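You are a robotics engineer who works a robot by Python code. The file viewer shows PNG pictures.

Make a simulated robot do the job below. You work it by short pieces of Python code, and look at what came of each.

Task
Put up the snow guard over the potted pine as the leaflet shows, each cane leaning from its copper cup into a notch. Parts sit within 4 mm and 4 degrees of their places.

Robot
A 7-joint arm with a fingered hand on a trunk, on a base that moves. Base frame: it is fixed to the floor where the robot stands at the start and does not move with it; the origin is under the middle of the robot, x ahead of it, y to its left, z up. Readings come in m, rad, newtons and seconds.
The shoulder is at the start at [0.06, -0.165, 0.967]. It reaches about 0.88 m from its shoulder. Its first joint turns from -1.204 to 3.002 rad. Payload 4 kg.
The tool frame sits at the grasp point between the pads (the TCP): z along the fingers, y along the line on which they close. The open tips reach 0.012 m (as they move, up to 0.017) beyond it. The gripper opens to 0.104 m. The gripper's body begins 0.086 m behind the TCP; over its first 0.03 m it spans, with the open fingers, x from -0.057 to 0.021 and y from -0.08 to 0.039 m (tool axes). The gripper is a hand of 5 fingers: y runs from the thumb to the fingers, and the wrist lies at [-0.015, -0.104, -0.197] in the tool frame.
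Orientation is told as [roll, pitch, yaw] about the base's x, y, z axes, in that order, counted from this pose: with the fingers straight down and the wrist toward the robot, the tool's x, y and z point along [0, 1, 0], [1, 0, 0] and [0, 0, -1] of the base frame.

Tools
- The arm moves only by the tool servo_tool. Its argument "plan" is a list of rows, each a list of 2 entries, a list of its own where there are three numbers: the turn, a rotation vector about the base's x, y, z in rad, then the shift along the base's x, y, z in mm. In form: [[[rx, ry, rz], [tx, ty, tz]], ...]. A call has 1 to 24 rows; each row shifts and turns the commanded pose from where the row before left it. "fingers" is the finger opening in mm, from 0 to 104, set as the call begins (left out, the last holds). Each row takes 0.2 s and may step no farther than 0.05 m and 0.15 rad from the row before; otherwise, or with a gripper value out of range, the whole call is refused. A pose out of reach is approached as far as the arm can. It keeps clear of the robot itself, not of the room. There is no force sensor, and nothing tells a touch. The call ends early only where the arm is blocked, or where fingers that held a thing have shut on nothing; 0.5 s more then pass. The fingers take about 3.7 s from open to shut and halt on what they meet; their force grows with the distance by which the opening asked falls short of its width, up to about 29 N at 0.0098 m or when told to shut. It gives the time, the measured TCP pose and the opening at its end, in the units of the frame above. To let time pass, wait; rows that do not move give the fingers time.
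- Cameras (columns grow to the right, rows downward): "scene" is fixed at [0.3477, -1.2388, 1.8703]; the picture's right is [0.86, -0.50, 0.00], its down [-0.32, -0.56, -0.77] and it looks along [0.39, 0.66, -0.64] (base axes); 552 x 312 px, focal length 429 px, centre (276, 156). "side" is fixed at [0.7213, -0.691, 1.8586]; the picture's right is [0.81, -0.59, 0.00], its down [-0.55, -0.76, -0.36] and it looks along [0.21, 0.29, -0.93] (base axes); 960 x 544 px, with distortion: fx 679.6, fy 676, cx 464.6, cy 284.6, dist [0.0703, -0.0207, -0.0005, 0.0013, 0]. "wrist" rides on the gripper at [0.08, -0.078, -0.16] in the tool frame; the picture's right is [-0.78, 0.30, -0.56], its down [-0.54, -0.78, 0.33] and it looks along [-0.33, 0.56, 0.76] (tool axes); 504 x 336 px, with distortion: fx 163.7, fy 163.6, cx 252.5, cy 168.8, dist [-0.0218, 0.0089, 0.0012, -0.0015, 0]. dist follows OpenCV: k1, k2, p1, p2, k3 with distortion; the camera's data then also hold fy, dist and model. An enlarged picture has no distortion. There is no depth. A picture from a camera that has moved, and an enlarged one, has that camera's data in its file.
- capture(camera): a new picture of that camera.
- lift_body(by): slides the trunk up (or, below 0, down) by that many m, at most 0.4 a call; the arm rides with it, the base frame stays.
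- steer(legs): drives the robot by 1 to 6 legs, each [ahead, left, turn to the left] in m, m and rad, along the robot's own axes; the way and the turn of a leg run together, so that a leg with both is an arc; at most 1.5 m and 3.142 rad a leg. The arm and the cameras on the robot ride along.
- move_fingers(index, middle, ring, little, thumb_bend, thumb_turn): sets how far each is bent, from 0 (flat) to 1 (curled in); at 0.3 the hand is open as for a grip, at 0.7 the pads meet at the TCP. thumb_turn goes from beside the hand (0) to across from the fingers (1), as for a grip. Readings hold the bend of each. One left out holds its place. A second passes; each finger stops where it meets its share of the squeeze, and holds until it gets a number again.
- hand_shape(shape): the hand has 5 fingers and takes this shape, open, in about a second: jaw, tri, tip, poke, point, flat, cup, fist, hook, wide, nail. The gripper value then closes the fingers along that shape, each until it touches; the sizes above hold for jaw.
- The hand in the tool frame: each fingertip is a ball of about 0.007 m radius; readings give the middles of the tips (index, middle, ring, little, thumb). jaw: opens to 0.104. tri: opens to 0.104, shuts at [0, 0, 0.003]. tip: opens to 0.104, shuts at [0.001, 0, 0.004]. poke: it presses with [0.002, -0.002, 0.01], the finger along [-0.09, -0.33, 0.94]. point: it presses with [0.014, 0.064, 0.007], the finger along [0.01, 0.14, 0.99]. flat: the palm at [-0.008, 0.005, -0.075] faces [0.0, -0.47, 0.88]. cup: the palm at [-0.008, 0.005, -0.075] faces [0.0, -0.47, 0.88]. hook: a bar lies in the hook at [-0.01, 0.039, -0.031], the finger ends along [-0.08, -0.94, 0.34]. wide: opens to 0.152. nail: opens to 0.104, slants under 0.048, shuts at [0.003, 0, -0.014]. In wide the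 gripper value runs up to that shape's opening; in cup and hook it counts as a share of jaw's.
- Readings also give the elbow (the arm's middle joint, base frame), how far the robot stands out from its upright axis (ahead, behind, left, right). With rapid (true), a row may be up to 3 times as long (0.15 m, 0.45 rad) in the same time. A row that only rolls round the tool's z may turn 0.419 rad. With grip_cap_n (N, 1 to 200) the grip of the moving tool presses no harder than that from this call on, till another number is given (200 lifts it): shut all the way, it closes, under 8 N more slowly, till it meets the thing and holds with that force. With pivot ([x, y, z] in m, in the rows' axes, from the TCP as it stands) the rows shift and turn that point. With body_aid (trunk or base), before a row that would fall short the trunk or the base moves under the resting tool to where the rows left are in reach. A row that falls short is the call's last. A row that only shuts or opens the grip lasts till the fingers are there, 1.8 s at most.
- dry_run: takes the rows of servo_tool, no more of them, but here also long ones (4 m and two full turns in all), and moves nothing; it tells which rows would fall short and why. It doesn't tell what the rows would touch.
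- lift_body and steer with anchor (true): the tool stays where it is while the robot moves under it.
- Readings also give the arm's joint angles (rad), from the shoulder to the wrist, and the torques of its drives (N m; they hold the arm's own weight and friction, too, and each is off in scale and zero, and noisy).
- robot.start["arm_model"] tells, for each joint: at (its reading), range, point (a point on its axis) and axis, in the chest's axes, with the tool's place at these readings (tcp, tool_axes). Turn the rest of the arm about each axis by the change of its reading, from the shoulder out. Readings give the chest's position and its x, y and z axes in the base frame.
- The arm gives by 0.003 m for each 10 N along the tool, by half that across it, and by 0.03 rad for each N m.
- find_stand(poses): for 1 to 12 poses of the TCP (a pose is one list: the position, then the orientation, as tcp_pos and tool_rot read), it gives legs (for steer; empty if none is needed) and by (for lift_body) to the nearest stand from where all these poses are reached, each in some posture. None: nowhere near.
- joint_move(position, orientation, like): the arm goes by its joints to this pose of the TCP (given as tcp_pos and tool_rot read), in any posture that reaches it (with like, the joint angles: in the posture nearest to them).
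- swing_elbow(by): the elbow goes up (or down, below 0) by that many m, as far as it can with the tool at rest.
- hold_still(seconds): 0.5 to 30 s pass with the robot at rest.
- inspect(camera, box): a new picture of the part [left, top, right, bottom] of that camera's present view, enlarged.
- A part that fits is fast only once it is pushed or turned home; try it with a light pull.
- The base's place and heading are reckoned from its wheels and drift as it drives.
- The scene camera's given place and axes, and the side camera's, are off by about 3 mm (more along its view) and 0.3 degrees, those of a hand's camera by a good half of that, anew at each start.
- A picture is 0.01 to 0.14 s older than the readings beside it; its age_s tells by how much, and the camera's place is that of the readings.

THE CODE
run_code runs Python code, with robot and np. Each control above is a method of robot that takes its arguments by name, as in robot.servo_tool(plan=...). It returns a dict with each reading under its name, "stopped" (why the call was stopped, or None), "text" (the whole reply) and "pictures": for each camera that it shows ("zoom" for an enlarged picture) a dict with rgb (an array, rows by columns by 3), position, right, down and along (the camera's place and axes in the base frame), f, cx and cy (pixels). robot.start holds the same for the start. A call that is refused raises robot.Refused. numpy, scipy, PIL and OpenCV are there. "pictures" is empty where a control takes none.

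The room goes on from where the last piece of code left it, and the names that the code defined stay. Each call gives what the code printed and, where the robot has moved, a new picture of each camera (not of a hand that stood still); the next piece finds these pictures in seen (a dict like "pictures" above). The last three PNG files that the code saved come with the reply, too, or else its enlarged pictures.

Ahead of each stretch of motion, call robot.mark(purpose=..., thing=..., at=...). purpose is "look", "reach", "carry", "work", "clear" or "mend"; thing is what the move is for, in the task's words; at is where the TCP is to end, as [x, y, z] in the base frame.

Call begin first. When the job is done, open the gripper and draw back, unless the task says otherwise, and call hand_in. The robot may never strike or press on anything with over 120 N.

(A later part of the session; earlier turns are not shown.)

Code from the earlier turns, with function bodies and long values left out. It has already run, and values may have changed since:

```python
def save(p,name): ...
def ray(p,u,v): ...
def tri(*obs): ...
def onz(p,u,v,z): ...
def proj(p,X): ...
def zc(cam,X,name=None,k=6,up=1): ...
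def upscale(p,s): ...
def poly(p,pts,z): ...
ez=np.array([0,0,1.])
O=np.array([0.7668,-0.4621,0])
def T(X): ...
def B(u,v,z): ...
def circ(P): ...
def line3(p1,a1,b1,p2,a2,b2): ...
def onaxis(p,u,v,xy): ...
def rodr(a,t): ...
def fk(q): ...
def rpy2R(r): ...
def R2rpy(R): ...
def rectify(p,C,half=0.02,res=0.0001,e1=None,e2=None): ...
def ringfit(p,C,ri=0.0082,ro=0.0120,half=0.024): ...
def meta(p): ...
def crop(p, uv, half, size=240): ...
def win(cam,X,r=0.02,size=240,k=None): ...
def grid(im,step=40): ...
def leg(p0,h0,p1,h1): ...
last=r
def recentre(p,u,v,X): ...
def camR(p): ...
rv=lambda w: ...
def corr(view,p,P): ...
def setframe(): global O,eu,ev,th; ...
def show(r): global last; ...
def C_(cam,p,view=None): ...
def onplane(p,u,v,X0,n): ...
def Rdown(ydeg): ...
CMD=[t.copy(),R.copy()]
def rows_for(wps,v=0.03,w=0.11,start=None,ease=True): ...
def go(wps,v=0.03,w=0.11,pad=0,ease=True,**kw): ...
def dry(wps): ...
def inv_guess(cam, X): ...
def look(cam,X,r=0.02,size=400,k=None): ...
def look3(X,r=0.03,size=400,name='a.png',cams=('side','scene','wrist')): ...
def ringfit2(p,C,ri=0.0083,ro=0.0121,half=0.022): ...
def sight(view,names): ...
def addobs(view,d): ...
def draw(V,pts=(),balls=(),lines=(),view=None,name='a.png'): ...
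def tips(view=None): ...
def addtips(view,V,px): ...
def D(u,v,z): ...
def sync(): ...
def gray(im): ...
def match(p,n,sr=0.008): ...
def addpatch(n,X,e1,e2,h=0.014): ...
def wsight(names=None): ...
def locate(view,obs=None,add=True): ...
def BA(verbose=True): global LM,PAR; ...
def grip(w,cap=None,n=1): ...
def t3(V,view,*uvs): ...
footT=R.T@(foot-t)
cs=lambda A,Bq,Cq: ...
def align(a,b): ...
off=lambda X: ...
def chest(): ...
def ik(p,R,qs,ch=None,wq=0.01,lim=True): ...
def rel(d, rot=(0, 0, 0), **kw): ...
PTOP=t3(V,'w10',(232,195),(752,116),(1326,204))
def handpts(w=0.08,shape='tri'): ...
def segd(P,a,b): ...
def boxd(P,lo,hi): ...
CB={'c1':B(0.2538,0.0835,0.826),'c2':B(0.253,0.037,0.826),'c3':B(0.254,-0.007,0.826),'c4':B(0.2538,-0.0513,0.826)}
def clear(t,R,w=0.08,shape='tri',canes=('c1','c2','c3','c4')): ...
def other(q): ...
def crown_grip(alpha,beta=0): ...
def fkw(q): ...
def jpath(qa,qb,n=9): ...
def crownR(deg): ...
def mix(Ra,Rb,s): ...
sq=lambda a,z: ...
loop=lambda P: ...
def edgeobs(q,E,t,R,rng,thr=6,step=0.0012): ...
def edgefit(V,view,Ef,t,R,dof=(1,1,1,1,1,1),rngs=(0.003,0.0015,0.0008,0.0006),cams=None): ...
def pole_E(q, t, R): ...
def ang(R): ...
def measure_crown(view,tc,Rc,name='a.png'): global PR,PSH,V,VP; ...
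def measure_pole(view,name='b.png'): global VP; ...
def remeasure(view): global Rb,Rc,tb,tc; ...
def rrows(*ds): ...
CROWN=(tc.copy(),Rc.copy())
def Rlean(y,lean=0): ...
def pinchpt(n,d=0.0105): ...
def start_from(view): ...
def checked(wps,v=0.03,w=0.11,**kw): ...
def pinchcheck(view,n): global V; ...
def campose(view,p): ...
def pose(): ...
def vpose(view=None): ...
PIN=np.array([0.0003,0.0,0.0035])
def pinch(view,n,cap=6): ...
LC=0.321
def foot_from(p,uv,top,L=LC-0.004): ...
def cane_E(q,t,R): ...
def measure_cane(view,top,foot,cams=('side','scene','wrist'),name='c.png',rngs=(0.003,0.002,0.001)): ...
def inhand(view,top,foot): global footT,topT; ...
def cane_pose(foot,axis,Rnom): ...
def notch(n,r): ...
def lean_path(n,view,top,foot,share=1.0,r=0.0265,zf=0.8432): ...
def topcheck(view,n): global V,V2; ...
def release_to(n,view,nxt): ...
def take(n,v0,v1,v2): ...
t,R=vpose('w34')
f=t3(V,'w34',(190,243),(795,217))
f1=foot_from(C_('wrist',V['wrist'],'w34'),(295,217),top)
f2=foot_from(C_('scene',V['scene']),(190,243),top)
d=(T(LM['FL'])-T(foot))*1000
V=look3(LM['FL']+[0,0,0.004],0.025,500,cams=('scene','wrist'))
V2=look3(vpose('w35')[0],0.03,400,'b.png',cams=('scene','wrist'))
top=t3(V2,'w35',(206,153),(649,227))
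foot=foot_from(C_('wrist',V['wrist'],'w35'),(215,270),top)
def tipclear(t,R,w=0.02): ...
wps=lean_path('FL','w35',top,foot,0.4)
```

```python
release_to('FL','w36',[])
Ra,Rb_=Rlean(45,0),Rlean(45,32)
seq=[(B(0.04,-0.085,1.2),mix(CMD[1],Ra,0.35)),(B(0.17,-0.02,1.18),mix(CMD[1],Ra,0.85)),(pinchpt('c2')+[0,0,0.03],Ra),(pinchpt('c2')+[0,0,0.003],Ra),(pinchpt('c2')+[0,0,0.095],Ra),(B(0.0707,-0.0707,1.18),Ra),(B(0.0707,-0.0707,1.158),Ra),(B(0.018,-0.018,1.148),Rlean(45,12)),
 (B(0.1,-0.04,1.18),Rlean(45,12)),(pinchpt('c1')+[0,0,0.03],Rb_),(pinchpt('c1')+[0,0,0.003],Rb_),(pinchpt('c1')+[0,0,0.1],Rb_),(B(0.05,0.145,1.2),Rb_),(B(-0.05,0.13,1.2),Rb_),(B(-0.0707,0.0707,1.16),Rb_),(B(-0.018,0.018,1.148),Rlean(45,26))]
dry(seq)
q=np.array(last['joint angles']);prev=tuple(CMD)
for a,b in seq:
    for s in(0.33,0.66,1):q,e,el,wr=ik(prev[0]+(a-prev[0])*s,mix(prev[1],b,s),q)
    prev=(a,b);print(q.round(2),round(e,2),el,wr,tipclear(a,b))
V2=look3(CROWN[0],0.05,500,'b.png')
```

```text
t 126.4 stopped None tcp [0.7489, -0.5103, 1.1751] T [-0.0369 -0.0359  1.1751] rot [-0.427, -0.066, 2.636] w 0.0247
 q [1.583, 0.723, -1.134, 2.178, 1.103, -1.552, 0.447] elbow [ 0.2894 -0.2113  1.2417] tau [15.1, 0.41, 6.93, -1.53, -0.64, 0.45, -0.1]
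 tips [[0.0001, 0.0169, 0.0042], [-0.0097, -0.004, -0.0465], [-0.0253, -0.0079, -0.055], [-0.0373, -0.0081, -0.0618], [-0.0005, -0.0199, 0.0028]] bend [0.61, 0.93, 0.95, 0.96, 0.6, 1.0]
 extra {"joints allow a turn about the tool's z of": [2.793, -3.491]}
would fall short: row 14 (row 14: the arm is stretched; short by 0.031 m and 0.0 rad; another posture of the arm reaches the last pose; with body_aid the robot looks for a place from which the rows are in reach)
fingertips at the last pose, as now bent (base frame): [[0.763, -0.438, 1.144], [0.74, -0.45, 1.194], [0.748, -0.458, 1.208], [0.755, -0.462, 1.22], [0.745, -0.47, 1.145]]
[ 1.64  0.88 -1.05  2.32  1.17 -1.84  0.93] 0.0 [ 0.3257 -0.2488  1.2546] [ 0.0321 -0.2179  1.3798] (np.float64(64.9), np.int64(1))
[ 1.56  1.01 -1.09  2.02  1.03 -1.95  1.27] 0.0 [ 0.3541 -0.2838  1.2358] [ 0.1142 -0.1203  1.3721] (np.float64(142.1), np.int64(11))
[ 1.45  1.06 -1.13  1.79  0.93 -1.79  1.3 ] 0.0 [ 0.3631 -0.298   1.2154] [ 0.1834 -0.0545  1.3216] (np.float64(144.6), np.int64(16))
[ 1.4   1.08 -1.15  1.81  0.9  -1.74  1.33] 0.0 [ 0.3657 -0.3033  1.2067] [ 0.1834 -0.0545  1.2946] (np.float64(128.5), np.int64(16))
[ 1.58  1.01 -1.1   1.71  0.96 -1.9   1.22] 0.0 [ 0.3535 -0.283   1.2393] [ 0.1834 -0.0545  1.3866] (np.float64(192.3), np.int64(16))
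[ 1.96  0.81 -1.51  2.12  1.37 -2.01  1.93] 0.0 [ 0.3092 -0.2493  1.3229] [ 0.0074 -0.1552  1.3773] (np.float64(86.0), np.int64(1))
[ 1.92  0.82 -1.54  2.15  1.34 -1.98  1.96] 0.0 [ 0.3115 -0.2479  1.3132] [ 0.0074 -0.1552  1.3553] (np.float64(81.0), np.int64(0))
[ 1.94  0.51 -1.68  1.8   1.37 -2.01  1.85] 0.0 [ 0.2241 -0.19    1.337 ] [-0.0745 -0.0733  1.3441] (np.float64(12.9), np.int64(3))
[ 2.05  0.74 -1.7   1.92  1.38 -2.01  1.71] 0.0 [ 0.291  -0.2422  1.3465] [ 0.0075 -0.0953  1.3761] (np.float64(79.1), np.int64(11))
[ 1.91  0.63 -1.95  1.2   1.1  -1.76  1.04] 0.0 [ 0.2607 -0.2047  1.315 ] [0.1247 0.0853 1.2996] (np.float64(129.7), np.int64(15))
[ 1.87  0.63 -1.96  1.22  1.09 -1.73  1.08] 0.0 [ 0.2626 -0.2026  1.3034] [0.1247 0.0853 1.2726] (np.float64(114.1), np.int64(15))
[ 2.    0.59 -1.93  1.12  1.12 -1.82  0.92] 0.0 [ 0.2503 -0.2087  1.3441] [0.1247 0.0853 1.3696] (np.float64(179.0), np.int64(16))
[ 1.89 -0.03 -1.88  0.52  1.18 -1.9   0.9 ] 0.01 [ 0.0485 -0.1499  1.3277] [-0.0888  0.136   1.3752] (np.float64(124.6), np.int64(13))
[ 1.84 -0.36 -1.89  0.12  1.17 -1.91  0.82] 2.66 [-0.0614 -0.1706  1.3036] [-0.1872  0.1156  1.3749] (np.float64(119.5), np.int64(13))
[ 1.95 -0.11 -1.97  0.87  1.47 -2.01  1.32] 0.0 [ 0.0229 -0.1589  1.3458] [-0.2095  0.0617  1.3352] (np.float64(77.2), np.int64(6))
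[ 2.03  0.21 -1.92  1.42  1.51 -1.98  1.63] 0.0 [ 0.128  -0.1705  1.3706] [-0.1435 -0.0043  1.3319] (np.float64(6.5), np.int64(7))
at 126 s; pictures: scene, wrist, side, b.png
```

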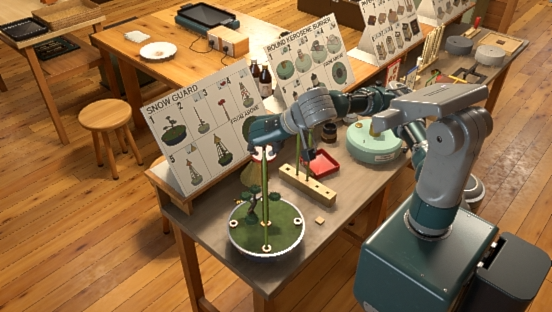

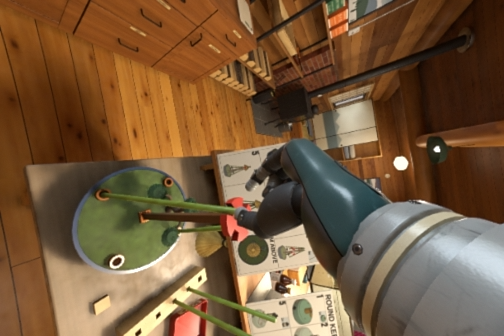

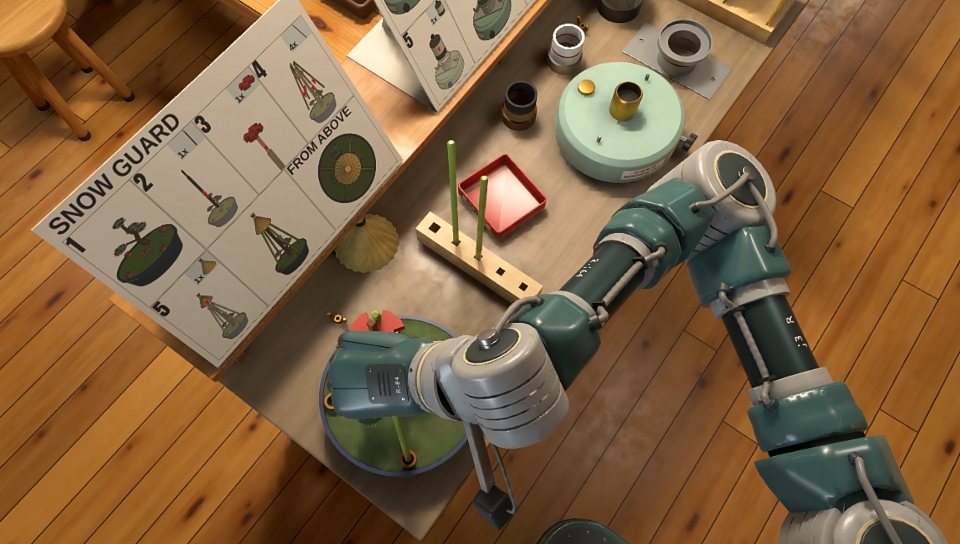

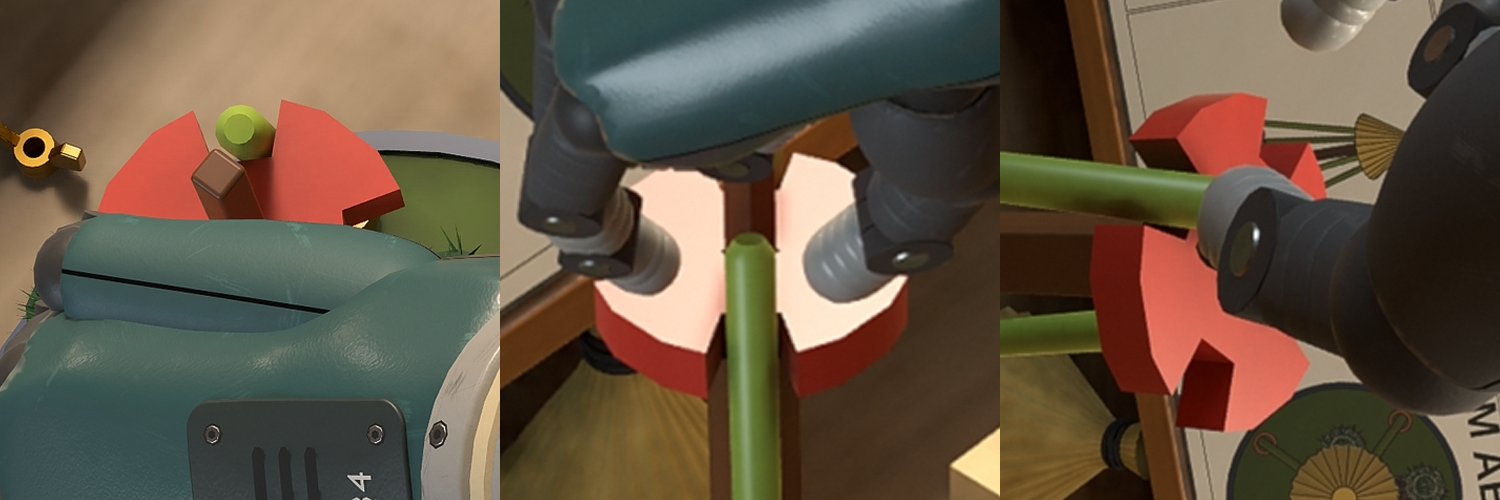

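```python
def placed(n):
    N,e=notch(n,0.024);f=LM[n]*[1,1,0]+[0,0,0.842];return f,f+(N-f)/np.linalg.norm(N-f)*(LC-0.003)
def topclear(t,R,w,others):
    P,r=handpts(w,'tip');P=t+P@R.T
    return {n:round(float((segd(P,*placed(n))-r-0.0047).min()*1000),1) for n in others},tipclear(t,R,w)[0]
def Rl(y,lean,az):  # hand yaw y, top of hand leaned toward table azimuth az
    e=D(np.cos(np.radians(az)),np.sin(np.radians(az)),0);return rv(np.cross(ez,e)*np.radians(lean))@Rdown(y)@rv([np.radians(-3.5),0,0])
print(T(O+Rl(135,0,0)[:,2]))
c,Rc_=chest()
for y in (45,55,65,75):
  for dz in (0,0.08):
    out=[]
    for a,b in [(B(0.0707,-0.0707,1.18),Rl(y,0,135)),(B(0.0165,-0.0165,1.148),Rl(y,6,135)),(B(-0.0707,0.0707,1.175),Rl(y,30,y+90)),(B(-0.0165,0.0165,1.147),Rl(y,27,y+90))]:
        q,e,el,wr=ik(a,b,[1.6,0.7,-1.2,2,1.2,-1.6,1.2],(c+[0,0,dz],Rc_));out.append((float(q[5].round(2)),float(q[3].round(2)),float((el[2]-c[2]-dz).round(2))))
    print(y,dz,out)
  print('  FR',topclear(B(0.0165,-0.0165,1.148),Rl(y,6,135),0.02,['BR','FL']),'BL',topclear(B(-0.0165,0.0165,1.147),Rl(y,27,y+90),0.02,['BR','FL','FR']))
```

```text
[-0.0432  0.0432 -0.9981]
45 0 [(-2.01, 2.15, 0.1), (-2.01, 1.89, 0.1), (-2.01, 0.95, 0.13), (-2.01, 1.45, 0.14)]
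45 0.08 [(-2.01, 2.23, 0.04), (-2.01, 1.94, 0.03), (-2.01, 1.03, 0.07), (-2.01, 1.49, 0.08)]
  FR ({'BR': 7.7, 'FL': 9.9}, np.float64(14.0)) BL ({'BR': 10.4, 'FL': 8.6, 'FR': 31.6}, np.float64(4.8))
55 0 [(-2.01, 2.2, 0.07), (-2.01, 1.95, 0.06), (-2.01, 1.11, 0.12), (-2.01, 1.56, 0.12)]
55 0.08 [(-2.01, 2.28, -0.0), (-2.01, 2.0, -0.01), (-2.01, 1.18, 0.06), (-2.01, 1.6, 0.06)]
  FR ({'BR': 4.1, 'FL': 13.4}, np.float64(11.8)) BL ({'BR': 13.4, 'FL': 5.9, 'FR': 28.8}, np.float64(5.1))
65 0 [(-1.97, 2.23, 0.04), (-1.98, 1.99, 0.04), (-2.01, 1.26, 0.1), (-2.01, 1.67, 0.1)]
65 0.08 [(-1.88, 2.32, -0.0), (-1.9, 2.05, -0.01), (-2.0, 1.32, 0.04), (-2.01, 1.71, 0.03)]
  FR ({'BR': 0.8, 'FL': 16.6}, np.float64(8.7)) BL ({'BR': 16.4, 'FL': 3.6, 'FR': 25.9}, np.float64(5.7))
75 0 [(-1.85, 2.25, 0.03), (-1.86, 2.02, 0.03), (-1.97, 1.39, 0.08), (-2.01, 1.76, 0.07)]
75 0.08 [(-1.73, 2.34, -0.01), (-1.77, 2.08, -0.01), (-1.91, 1.45, 0.04), (-1.96, 1.8, 0.02)]
  FR ({'BR': -1.8, 'FL': 19.5}, np.float64(5.5)) BL ({'BR': 19.4, 'FL': 1.4, 'FR': 23.0}, np.float64(5.3))
at 126 s; pictures: none, as the robot has not moved
```

```python
Rg=Rlean(50,0);tg=pinchpt('c2')-Rg@PIN
robot.mark(purpose='reach',thing='cane',at=tg.tolist())
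sync();R=CMD[1]
checked([(B(0.02,-0.08,1.195),mix(R,Rg,0.2)),(B(0.16,-0.025,1.18),mix(R,Rg,0.75)),(tg+D(-0.012,-0.008,0.046),Rg),(tg+[0,0,0.028],Rg)],v=0.032,w=0.12)
if last['joint angles'][5]<-1.6:show(robot.swing_elbow(by=0.09))
pinchcheck('w37','c2')
Vs=V;tc,Rc=measure_crown('w37',*CROWN,name='b.png');CROWN=(tc,Rc)
```

```text
t 129.9 stopped None tcp [1.0029, -0.3693, 1.1252] T [0.2465 0.0279 1.1252] rot [-0.002, 0.006, 1.159] w 0.0247
 q [1.456, 1.079, -1.122, 1.81, 0.953, -1.756, 1.227] elbow [ 0.3672 -0.3033  1.2142] tau [14.0, 1.78, 7.53, 0.36, -0.72, 0.29, -0.11]
 tips [[0.0001, 0.0169, 0.0042], [-0.0097, -0.004, -0.0465], [-0.0253, -0.0079, -0.055], [-0.0373, -0.0081, -0.0618], [-0.0005, -0.0199, 0.0028]] bend [0.61, 0.93, 0.95, 0.96, 0.6, 1.0]
 extra {"joints allow a turn about the tool's z of": [2.094, -2.618]}
 err mm [ 0.1111 -1.9724 -0.6708] deg [-0.3609  0.0327  0.0447]
t 131.3 stopped None tcp [1.0028, -0.3694, 1.1254] T [0.2464 0.0278 1.1254] rot [-0.002, 0.006, 1.159] w 0.0247
 q [1.531, 1.094, -1.222, 1.812, 0.986, -1.721, 1.251] elbow [ 0.3702 -0.3121  1.2256] tau [13.86, 0.03, 7.53, -0.25, -0.63, 0.19, -0.11]
 tips [[0.0001, 0.0169, 0.0042], [-0.0097, -0.004, -0.0465], [-0.0253, -0.0079, -0.055], [-0.0373, -0.0081, -0.0618], [-0.0005, -0.0199, 0.0028]] bend [0.61, 0.93, 0.95, 0.96, 0.6, 1.0]
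w37 corr mm/mrad [-0.4057  0.2473  0.9909  0.5488 -0.3362  2.5085] {'L10': 0.02, 'L11': 0.07, 'L13': 0.05, 'L14': 0.06, 'BR': 0.07, 'FR': 0.04}
cane from pinch (tool mm) [-0.0035  2.743  28.0383]
  fit {'side': (214, 229, 0.04), 'scene': (206, 226, 0.08)}
crown top [ 0.0002 -0.0002  1.132 ] lean u,v -0.31 -0.30 yaw 178.65 hole bottom [ 0.0003 -0.0001  1.12  ]
at 131 s; pictures: scene, wrist, side, a.png, b.png
```

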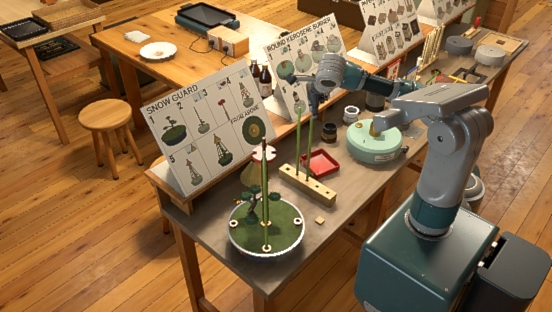

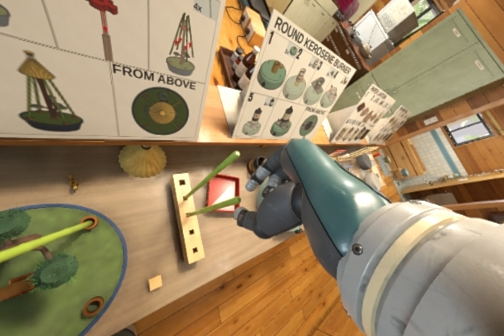

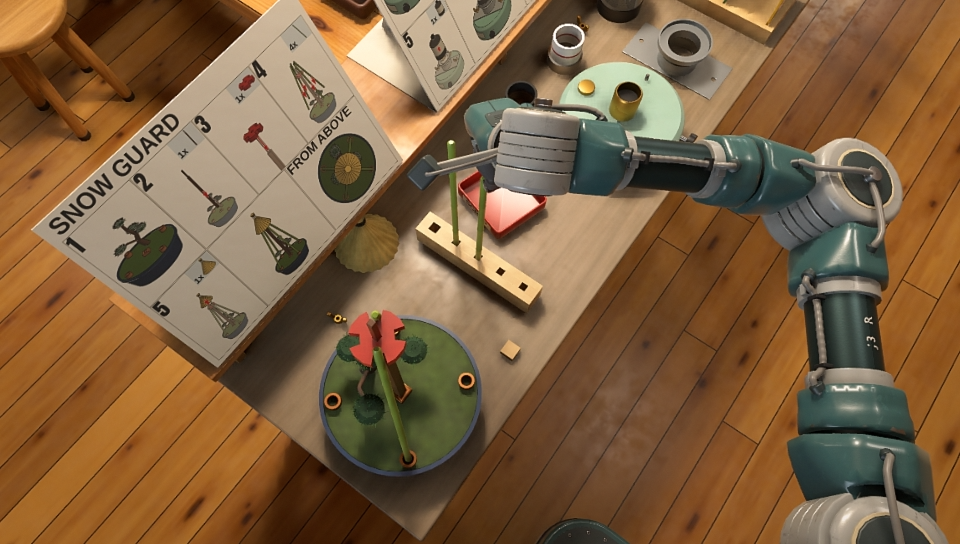

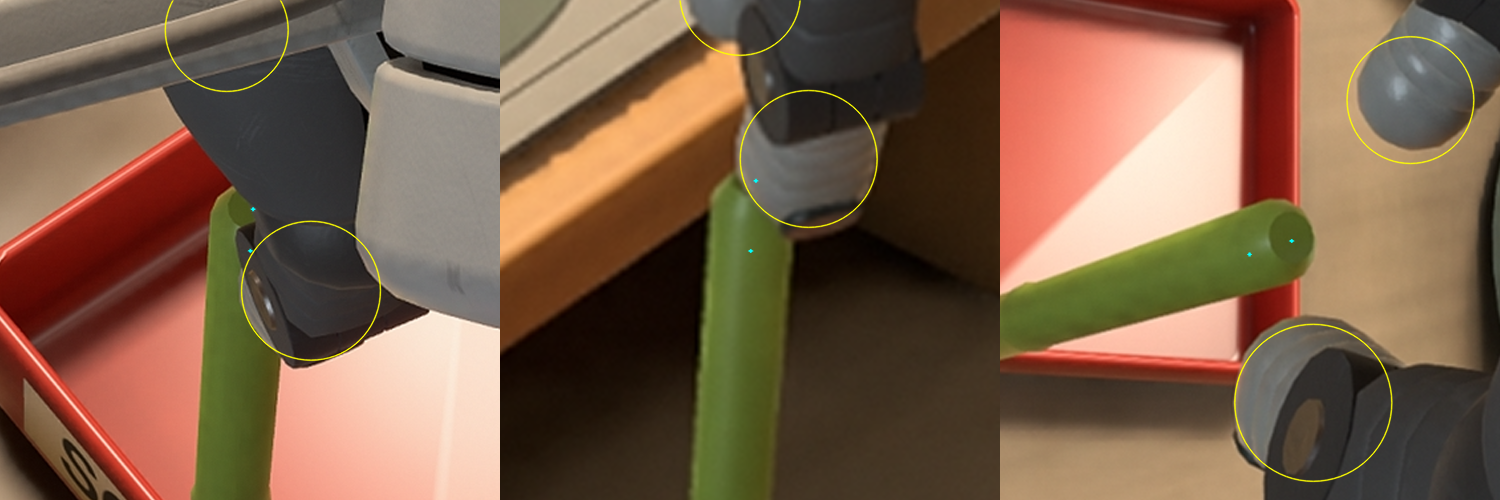

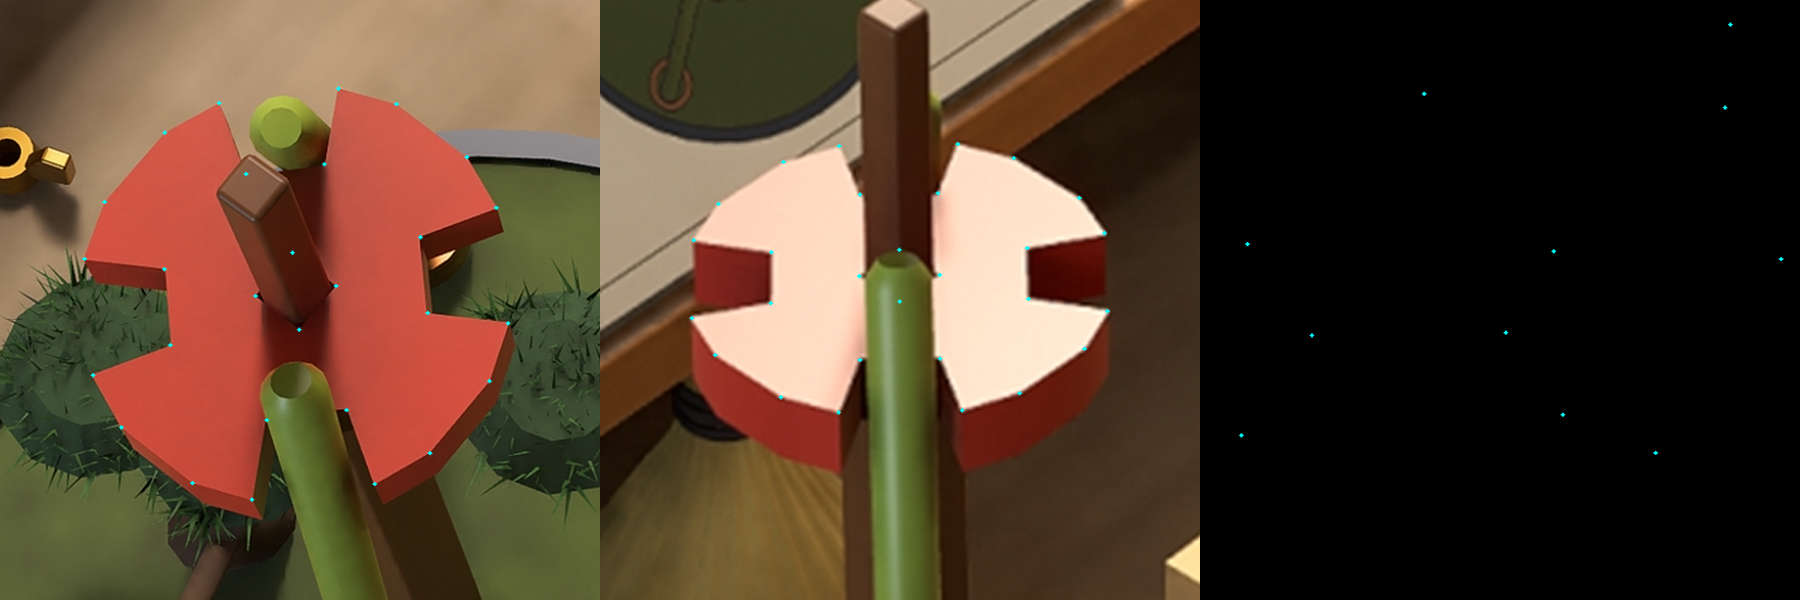

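```python
take('c2','w37','w38','w39')
```

```text
t 132.6 stopped None tcp [1.0036, -0.3657, 1.099] T [0.2482 0.0311 1.099 ] rot [0.005, -0.003, 1.158] w 0.0247
 q [1.473, 1.11, -1.234, 1.829, 0.948, -1.663, 1.285] elbow [ 0.3718 -0.3145  1.2195] tau [13.67, 1.74, 7.4, 0.53, -0.68, 0.26, -0.14]
 tips [[0.0001, 0.0169, 0.0042], [-0.0097, -0.004, -0.0465], [-0.0253, -0.0079, -0.055], [-0.0373, -0.0081, -0.0618], [-0.0005, -0.0199, 0.0028]] bend [0.61, 0.93, 0.95, 0.96, 0.6, 1.0]
 extra {"joints allow a turn about the tool's z of": [2.269, -2.793]}
 err mm [0.8111 1.6276 1.1292] deg [ 0.2724  0.1935 -0.0125]
w38 corr mm/mrad [ 0.8051  1.4164  0.3667  0.7091 -1.4373 -1.0916] {'L10': 0.06, 'L11': 0.13, 'L13': 0.04, 'L14': 0.07, 'BR': 0.09, 'FR': 0.04}
left to go [-1.3428  0.0088  0.881 ]
t 134.7 stopped None tcp [1.0043, -0.366, 1.0981] T [0.2488 0.0307 1.0981] rot [0.005, -0.003, 1.158] w 0.0066
 q [1.471, 1.112, -1.234, 1.829, 0.948, -1.66, 1.283] elbow [ 0.3722 -0.3146  1.2193] tau [13.83, 1.22, 7.49, 0.07, -0.64, 0.18, -0.12]
 tips [[0.0015, 0.0085, 0.0035], [-0.0093, -0.0035, -0.055], [-0.0254, -0.0066, -0.0625], [-0.0358, -0.0066, -0.0693], [-0.0004, -0.0125, 0.003]] bend [0.69, 0.99, 1.0, 1.0, 0.67, 1.0]
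 extra {"joints allow a turn about the tool's z of": [2.269, -2.793]}
w39 corr mm/mrad [-0.2146  0.3325  0.4528 -0.7257 -0.178   1.8977] {'L10': 0.03, 'L11': 0.16, 'L13': 0.04, 'L14': 0.09, 'BR': 0.05, 'FR': 0.06}
cane from pinch (tool mm) [-0.374  -0.1974  0.224 ]
at 135 s; pictures: scene, wrist, side, a.png
```

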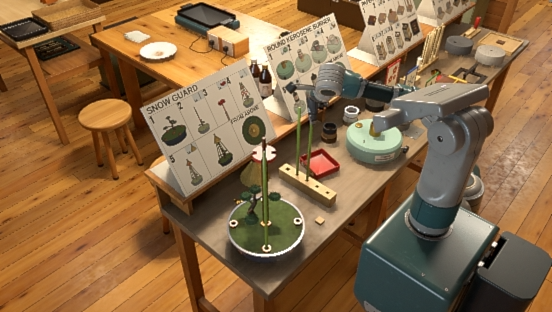

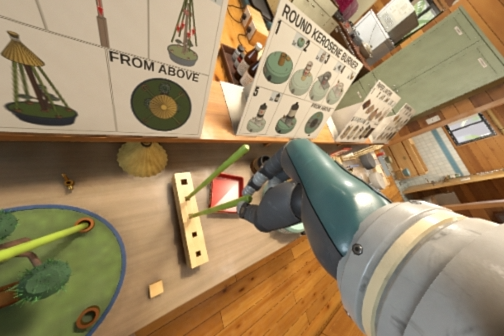

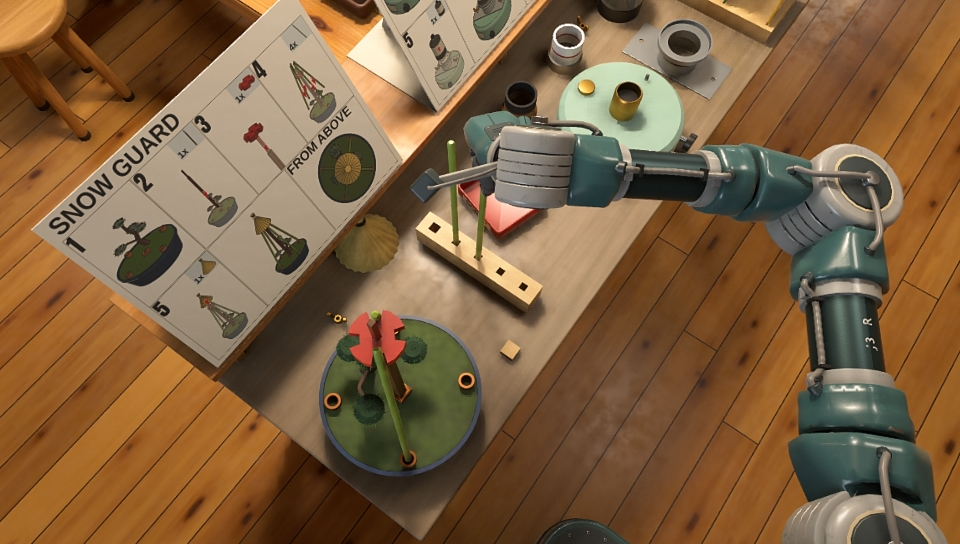

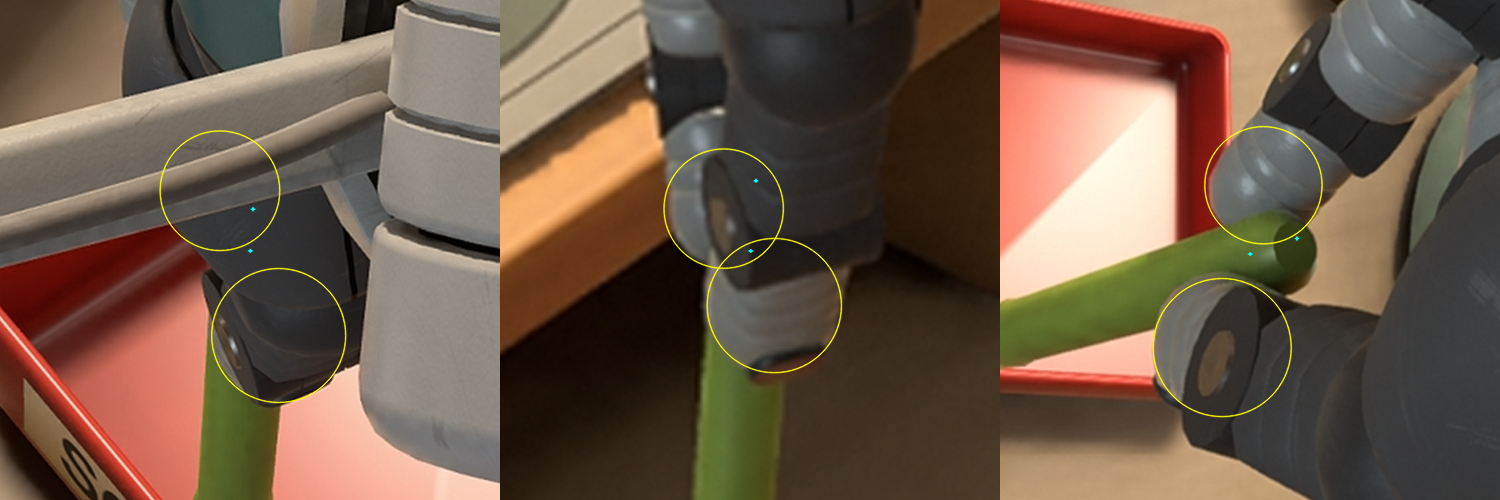

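```python
top=onz(C_('wrist',V['wrist'],'w39'),295,252,1.105);a=top-CB['c2'];a/=np.linalg.norm(a);inhand('w39',top,top-a*LC)
footT[1]=-0.019;topT[1]=-0.0005
robot.mark(purpose='carry',thing='cane',at=B(0.018,-0.018,1.148).tolist())
start_from('w39');R=CMD[1];p0=CMD[0].copy()
wps=[(p0+a*0.055,R),cane_pose(B(0.215,0.012,0.874),ez,Rg),cane_pose(B(0.12,-0.055,0.874),ez,Rg),cane_pose(LM['FR']+[0,0,0.009],ez,Rg)]
checked(wps,v=0.02,pad=4)
locate('w40',add=False)
V=look3(LM['FR']+[0,0,0.008],0.035,500)
V2=look3(CMD[0],0.03,400,'b.png')
```

```text
in hand [-0.336  -2.2131 -6.9152] [ -1.9608   9.6027 313.8631]
t 138.8 stopped None tcp [0.8647, -0.5127, 1.1751] T [ 0.0735 -0.0708  1.1751] rot [0.005, -0.056, 1.157] w 0.0062
 q [2.105, 0.826, -1.688, 2.178, 1.365, -1.873, 1.909] elbow [ 0.315  -0.2657  1.3523] tau [12.65, -2.6, 6.46, -2.98, -0.68, -0.3, -0.17]
 tips [[0.0008, 0.0099, 0.0032], [-0.009, -0.0016, -0.0589], [-0.025, -0.0033, -0.0648], [-0.0369, -0.0051, -0.0698], [0.0002, -0.0114, 0.0016]] bend [0.67, 1.0, 1.0, 1.0, 0.67, 1.0]
 extra {"joints allow a turn about the tool's z of": [1.571, -4.538]}
 err mm [ 2.6684 -0.2213 -0.6314] deg [-0.0859  0.0336 -0.0621]
w40 corr mm/mrad [ 0.491   0.6719  0.143   0.6715 -0.6756  1.2176] {'L06': 0.08, 'L07': 0.05, 'L08': 0.08, 'L09': 0.03, 'L10': 0.03, 'L11': 0.11, 'L12': 0.01, 'L13': 0.03, 'L14': 0.06, 'BL': 0.05, 'BR': 7.4, 'FR': 0.05, 'FL': 0.19}
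at 139 s; pictures: scene, wrist, side, a.png, b.png
```

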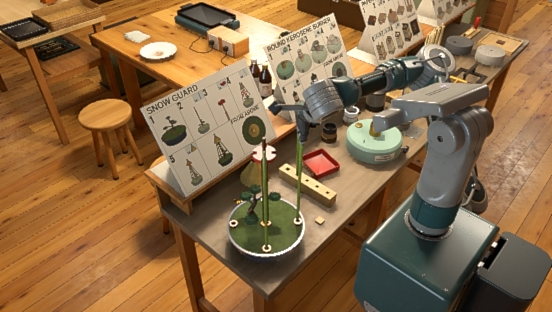

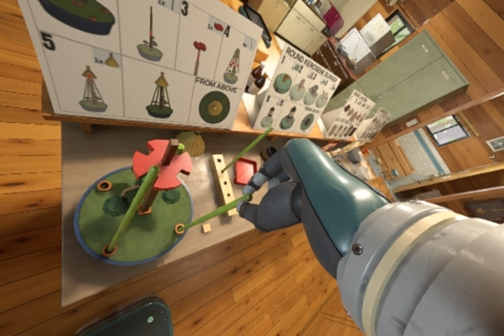

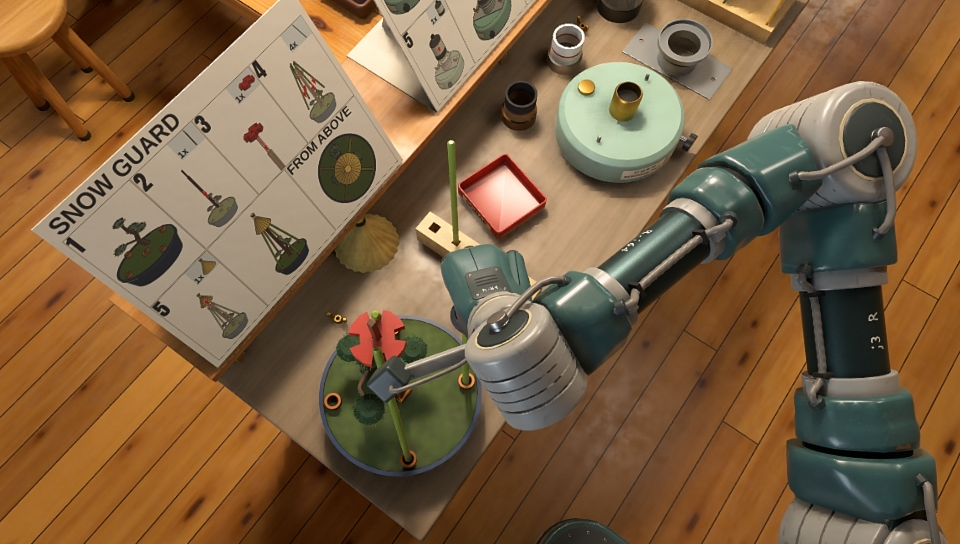

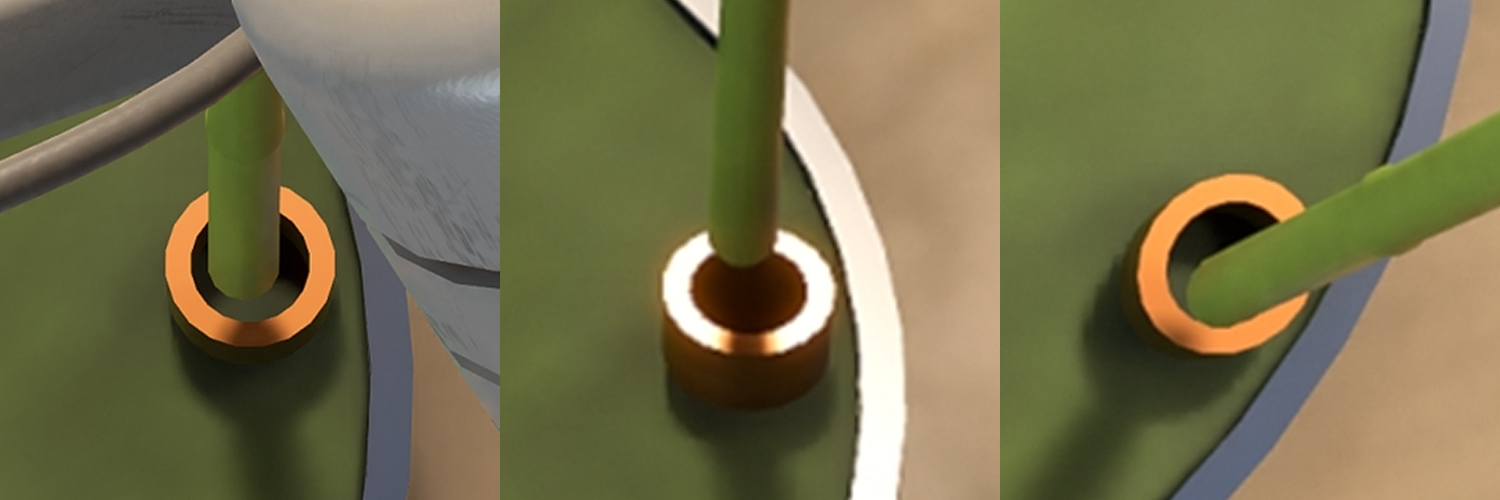

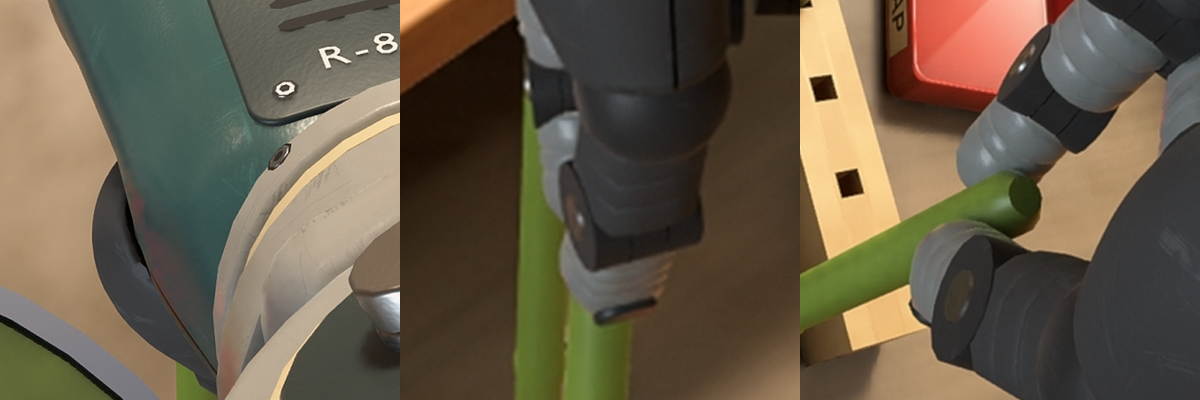

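```python
t,R=vpose('w40');top=t+R@topT
f=t3(V,'w40',(244,265),(742,238),(1222,291));print(np.linalg.norm(f-top))
foot=f-[0,0,0.004];d=(T(LM['FR'])-T(foot))*1000;dz=(0.8455-(top[2]-LC))*1000;print(d,dz)
show(robot.servo_tool(plan=rrows(*[(d[0]*k,d[1]*k,dz*z) for k,z in[(.15,.03),(.3,.08),(.3,.12),(.2,.15),(.05,.17),(0,.18),(0,.17),(0,.10)]])))
locate('w41',add=False)
V=look3(LM['FR']+[0,0,0.004],0.025,500)
```

```text
[ 0.0658 -0.0735  0.8693] res [1.4025 0.3893 1.3289]
0.3133631233048209
[  4.9245   2.7409 -12.9849] -16.09163978678174
t 140.8 stopped None tcp [0.868, -0.5066, 1.1596] T [ 0.0784 -0.0659  1.1596] rot [0.005, -0.055, 1.159] w 0.0062
 q [2.133, 0.836, -1.777, 2.189, 1.344, -1.808, 1.922] elbow [ 0.3153 -0.2729  1.3525] tau [12.28, -3.46, 6.29, -3.08, -0.73, -0.26, -0.11]
 tips [[0.0008, 0.0099, 0.0032], [-0.009, -0.0016, -0.0589], [-0.025, -0.0033, -0.0648], [-0.0369, -0.0051, -0.0698], [0.0003, -0.0109, 0.0027]] bend [0.67, 1.0, 1.0, 1.0, 0.67, 1.0]
 extra {"joints allow a turn about the tool's z of": [1.571, -4.538]}
w41 corr mm/mrad [-0.3297 -0.4683 -0.0649 -1.8028  0.767   1.0308] {'L06': 0.04, 'L07': 0.01, 'L08': 0.02, 'L09': 0.05, 'L10': 0.08, 'L11': 0.1, 'L12': 0.1, 'L13': 0.1, 'L14': 0.05, 'BL': 0.08, 'BR': 5.97, 'FR': 0.24, 'FL': 0.1}
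at 141 s; pictures: scene, wrist, side, a.png
```

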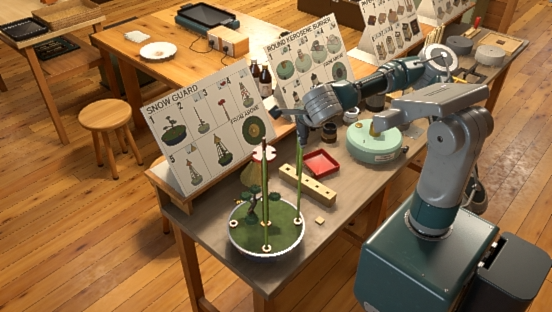

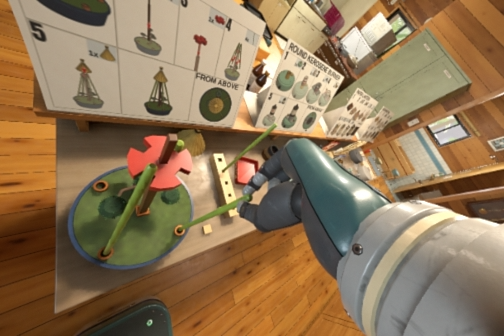

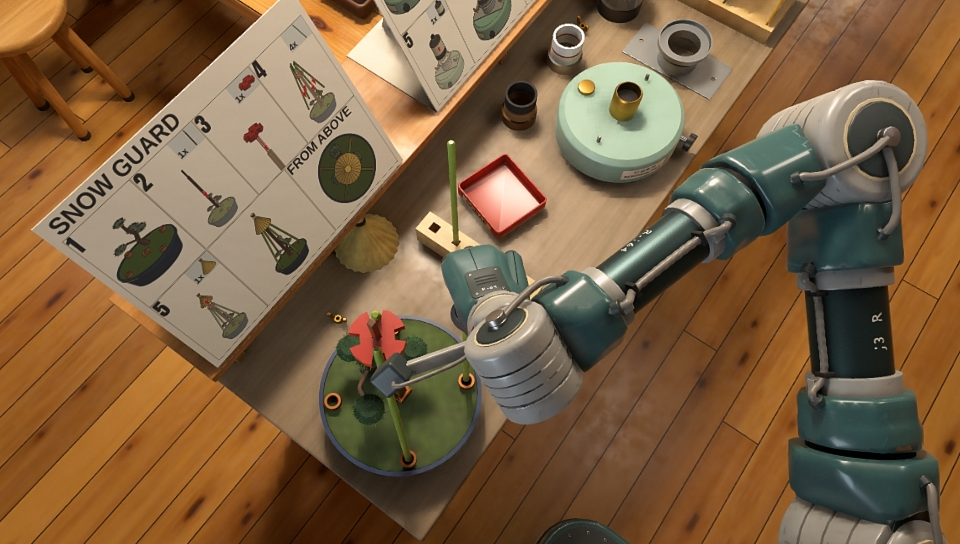

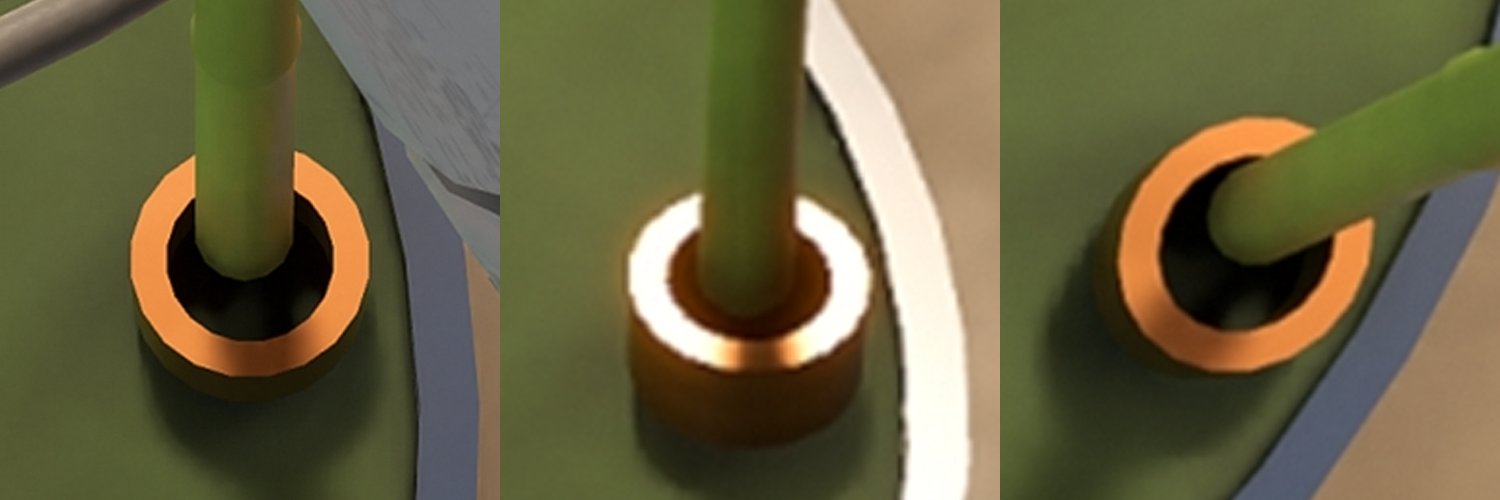

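```python
t,R=vpose('w41');top=t+R@topT;f=t3(V,'w41',(245,233),(747,276),(1258,216));foot=top+(f-top)/np.linalg.norm(f-top)*LC;print(T(foot))
wps=lean_path('FR','w41',top,foot,0.8);cl=topclear(*wps[-1],0.02,['BR','FL']);print(cl)
assert cl[1]>4 and min(cl[0].values())>3
start_from('w41');checked(wps,v=0.009,w=0.04)
topcheck('w42','FR')
```

```text
[ 0.0732 -0.0684  0.8485] res [0.1538 0.1338 0.168 ]
[ 0.0732 -0.0684  0.8454]
({'BR': 3.9, 'FL': 10.6}, np.float64(9.9))
t 143.5 stopped None tcp [0.7946, -0.4779, 1.147] T [ 0.016  -0.0176  1.147 ] rot [-0.203, -0.052, 1.166] w 0.0061
 q [2.161, 0.464, -1.937, 1.857, 1.459, -1.782, 1.854] elbow [ 0.2106 -0.2163  1.3942] tau [15.64, -0.98, 6.55, -3.22, -0.68, -0.42, -0.04]
 tips [[0.0012, 0.0099, 0.004], [-0.009, -0.0016, -0.0589], [-0.025, -0.0033, -0.0648], [-0.0369, -0.0051, -0.0698], [-0.0005, -0.0108, 0.003]] bend [0.67, 1.0, 1.0, 1.0, 0.67, 1.0]
 extra {"joints allow a turn about the tool's z of": [1.571, -3.665]}
 err mm [ 0.439  -1.8523 -0.2607] deg [ 0.287  -0.2421 -0.2502]
w42 corr mm/mrad [ 0.4984 -0.4743 -0.1927 -0.5458 -0.8984  1.4323] {'L06': 0.07, 'L07': 0.02, 'L08': 0.13, 'L09': 0.09, 'L10': 0.12, 'L11': 0.12, 'L12': 0.05, 'L13': 0.05, 'L14': 0.07, 'BL': 0.09, 'BR': 0.16, 'FR': 0.21, 'FL': 0.08}
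at 144 s; pictures: scene, wrist, side, a.png, b.png
```

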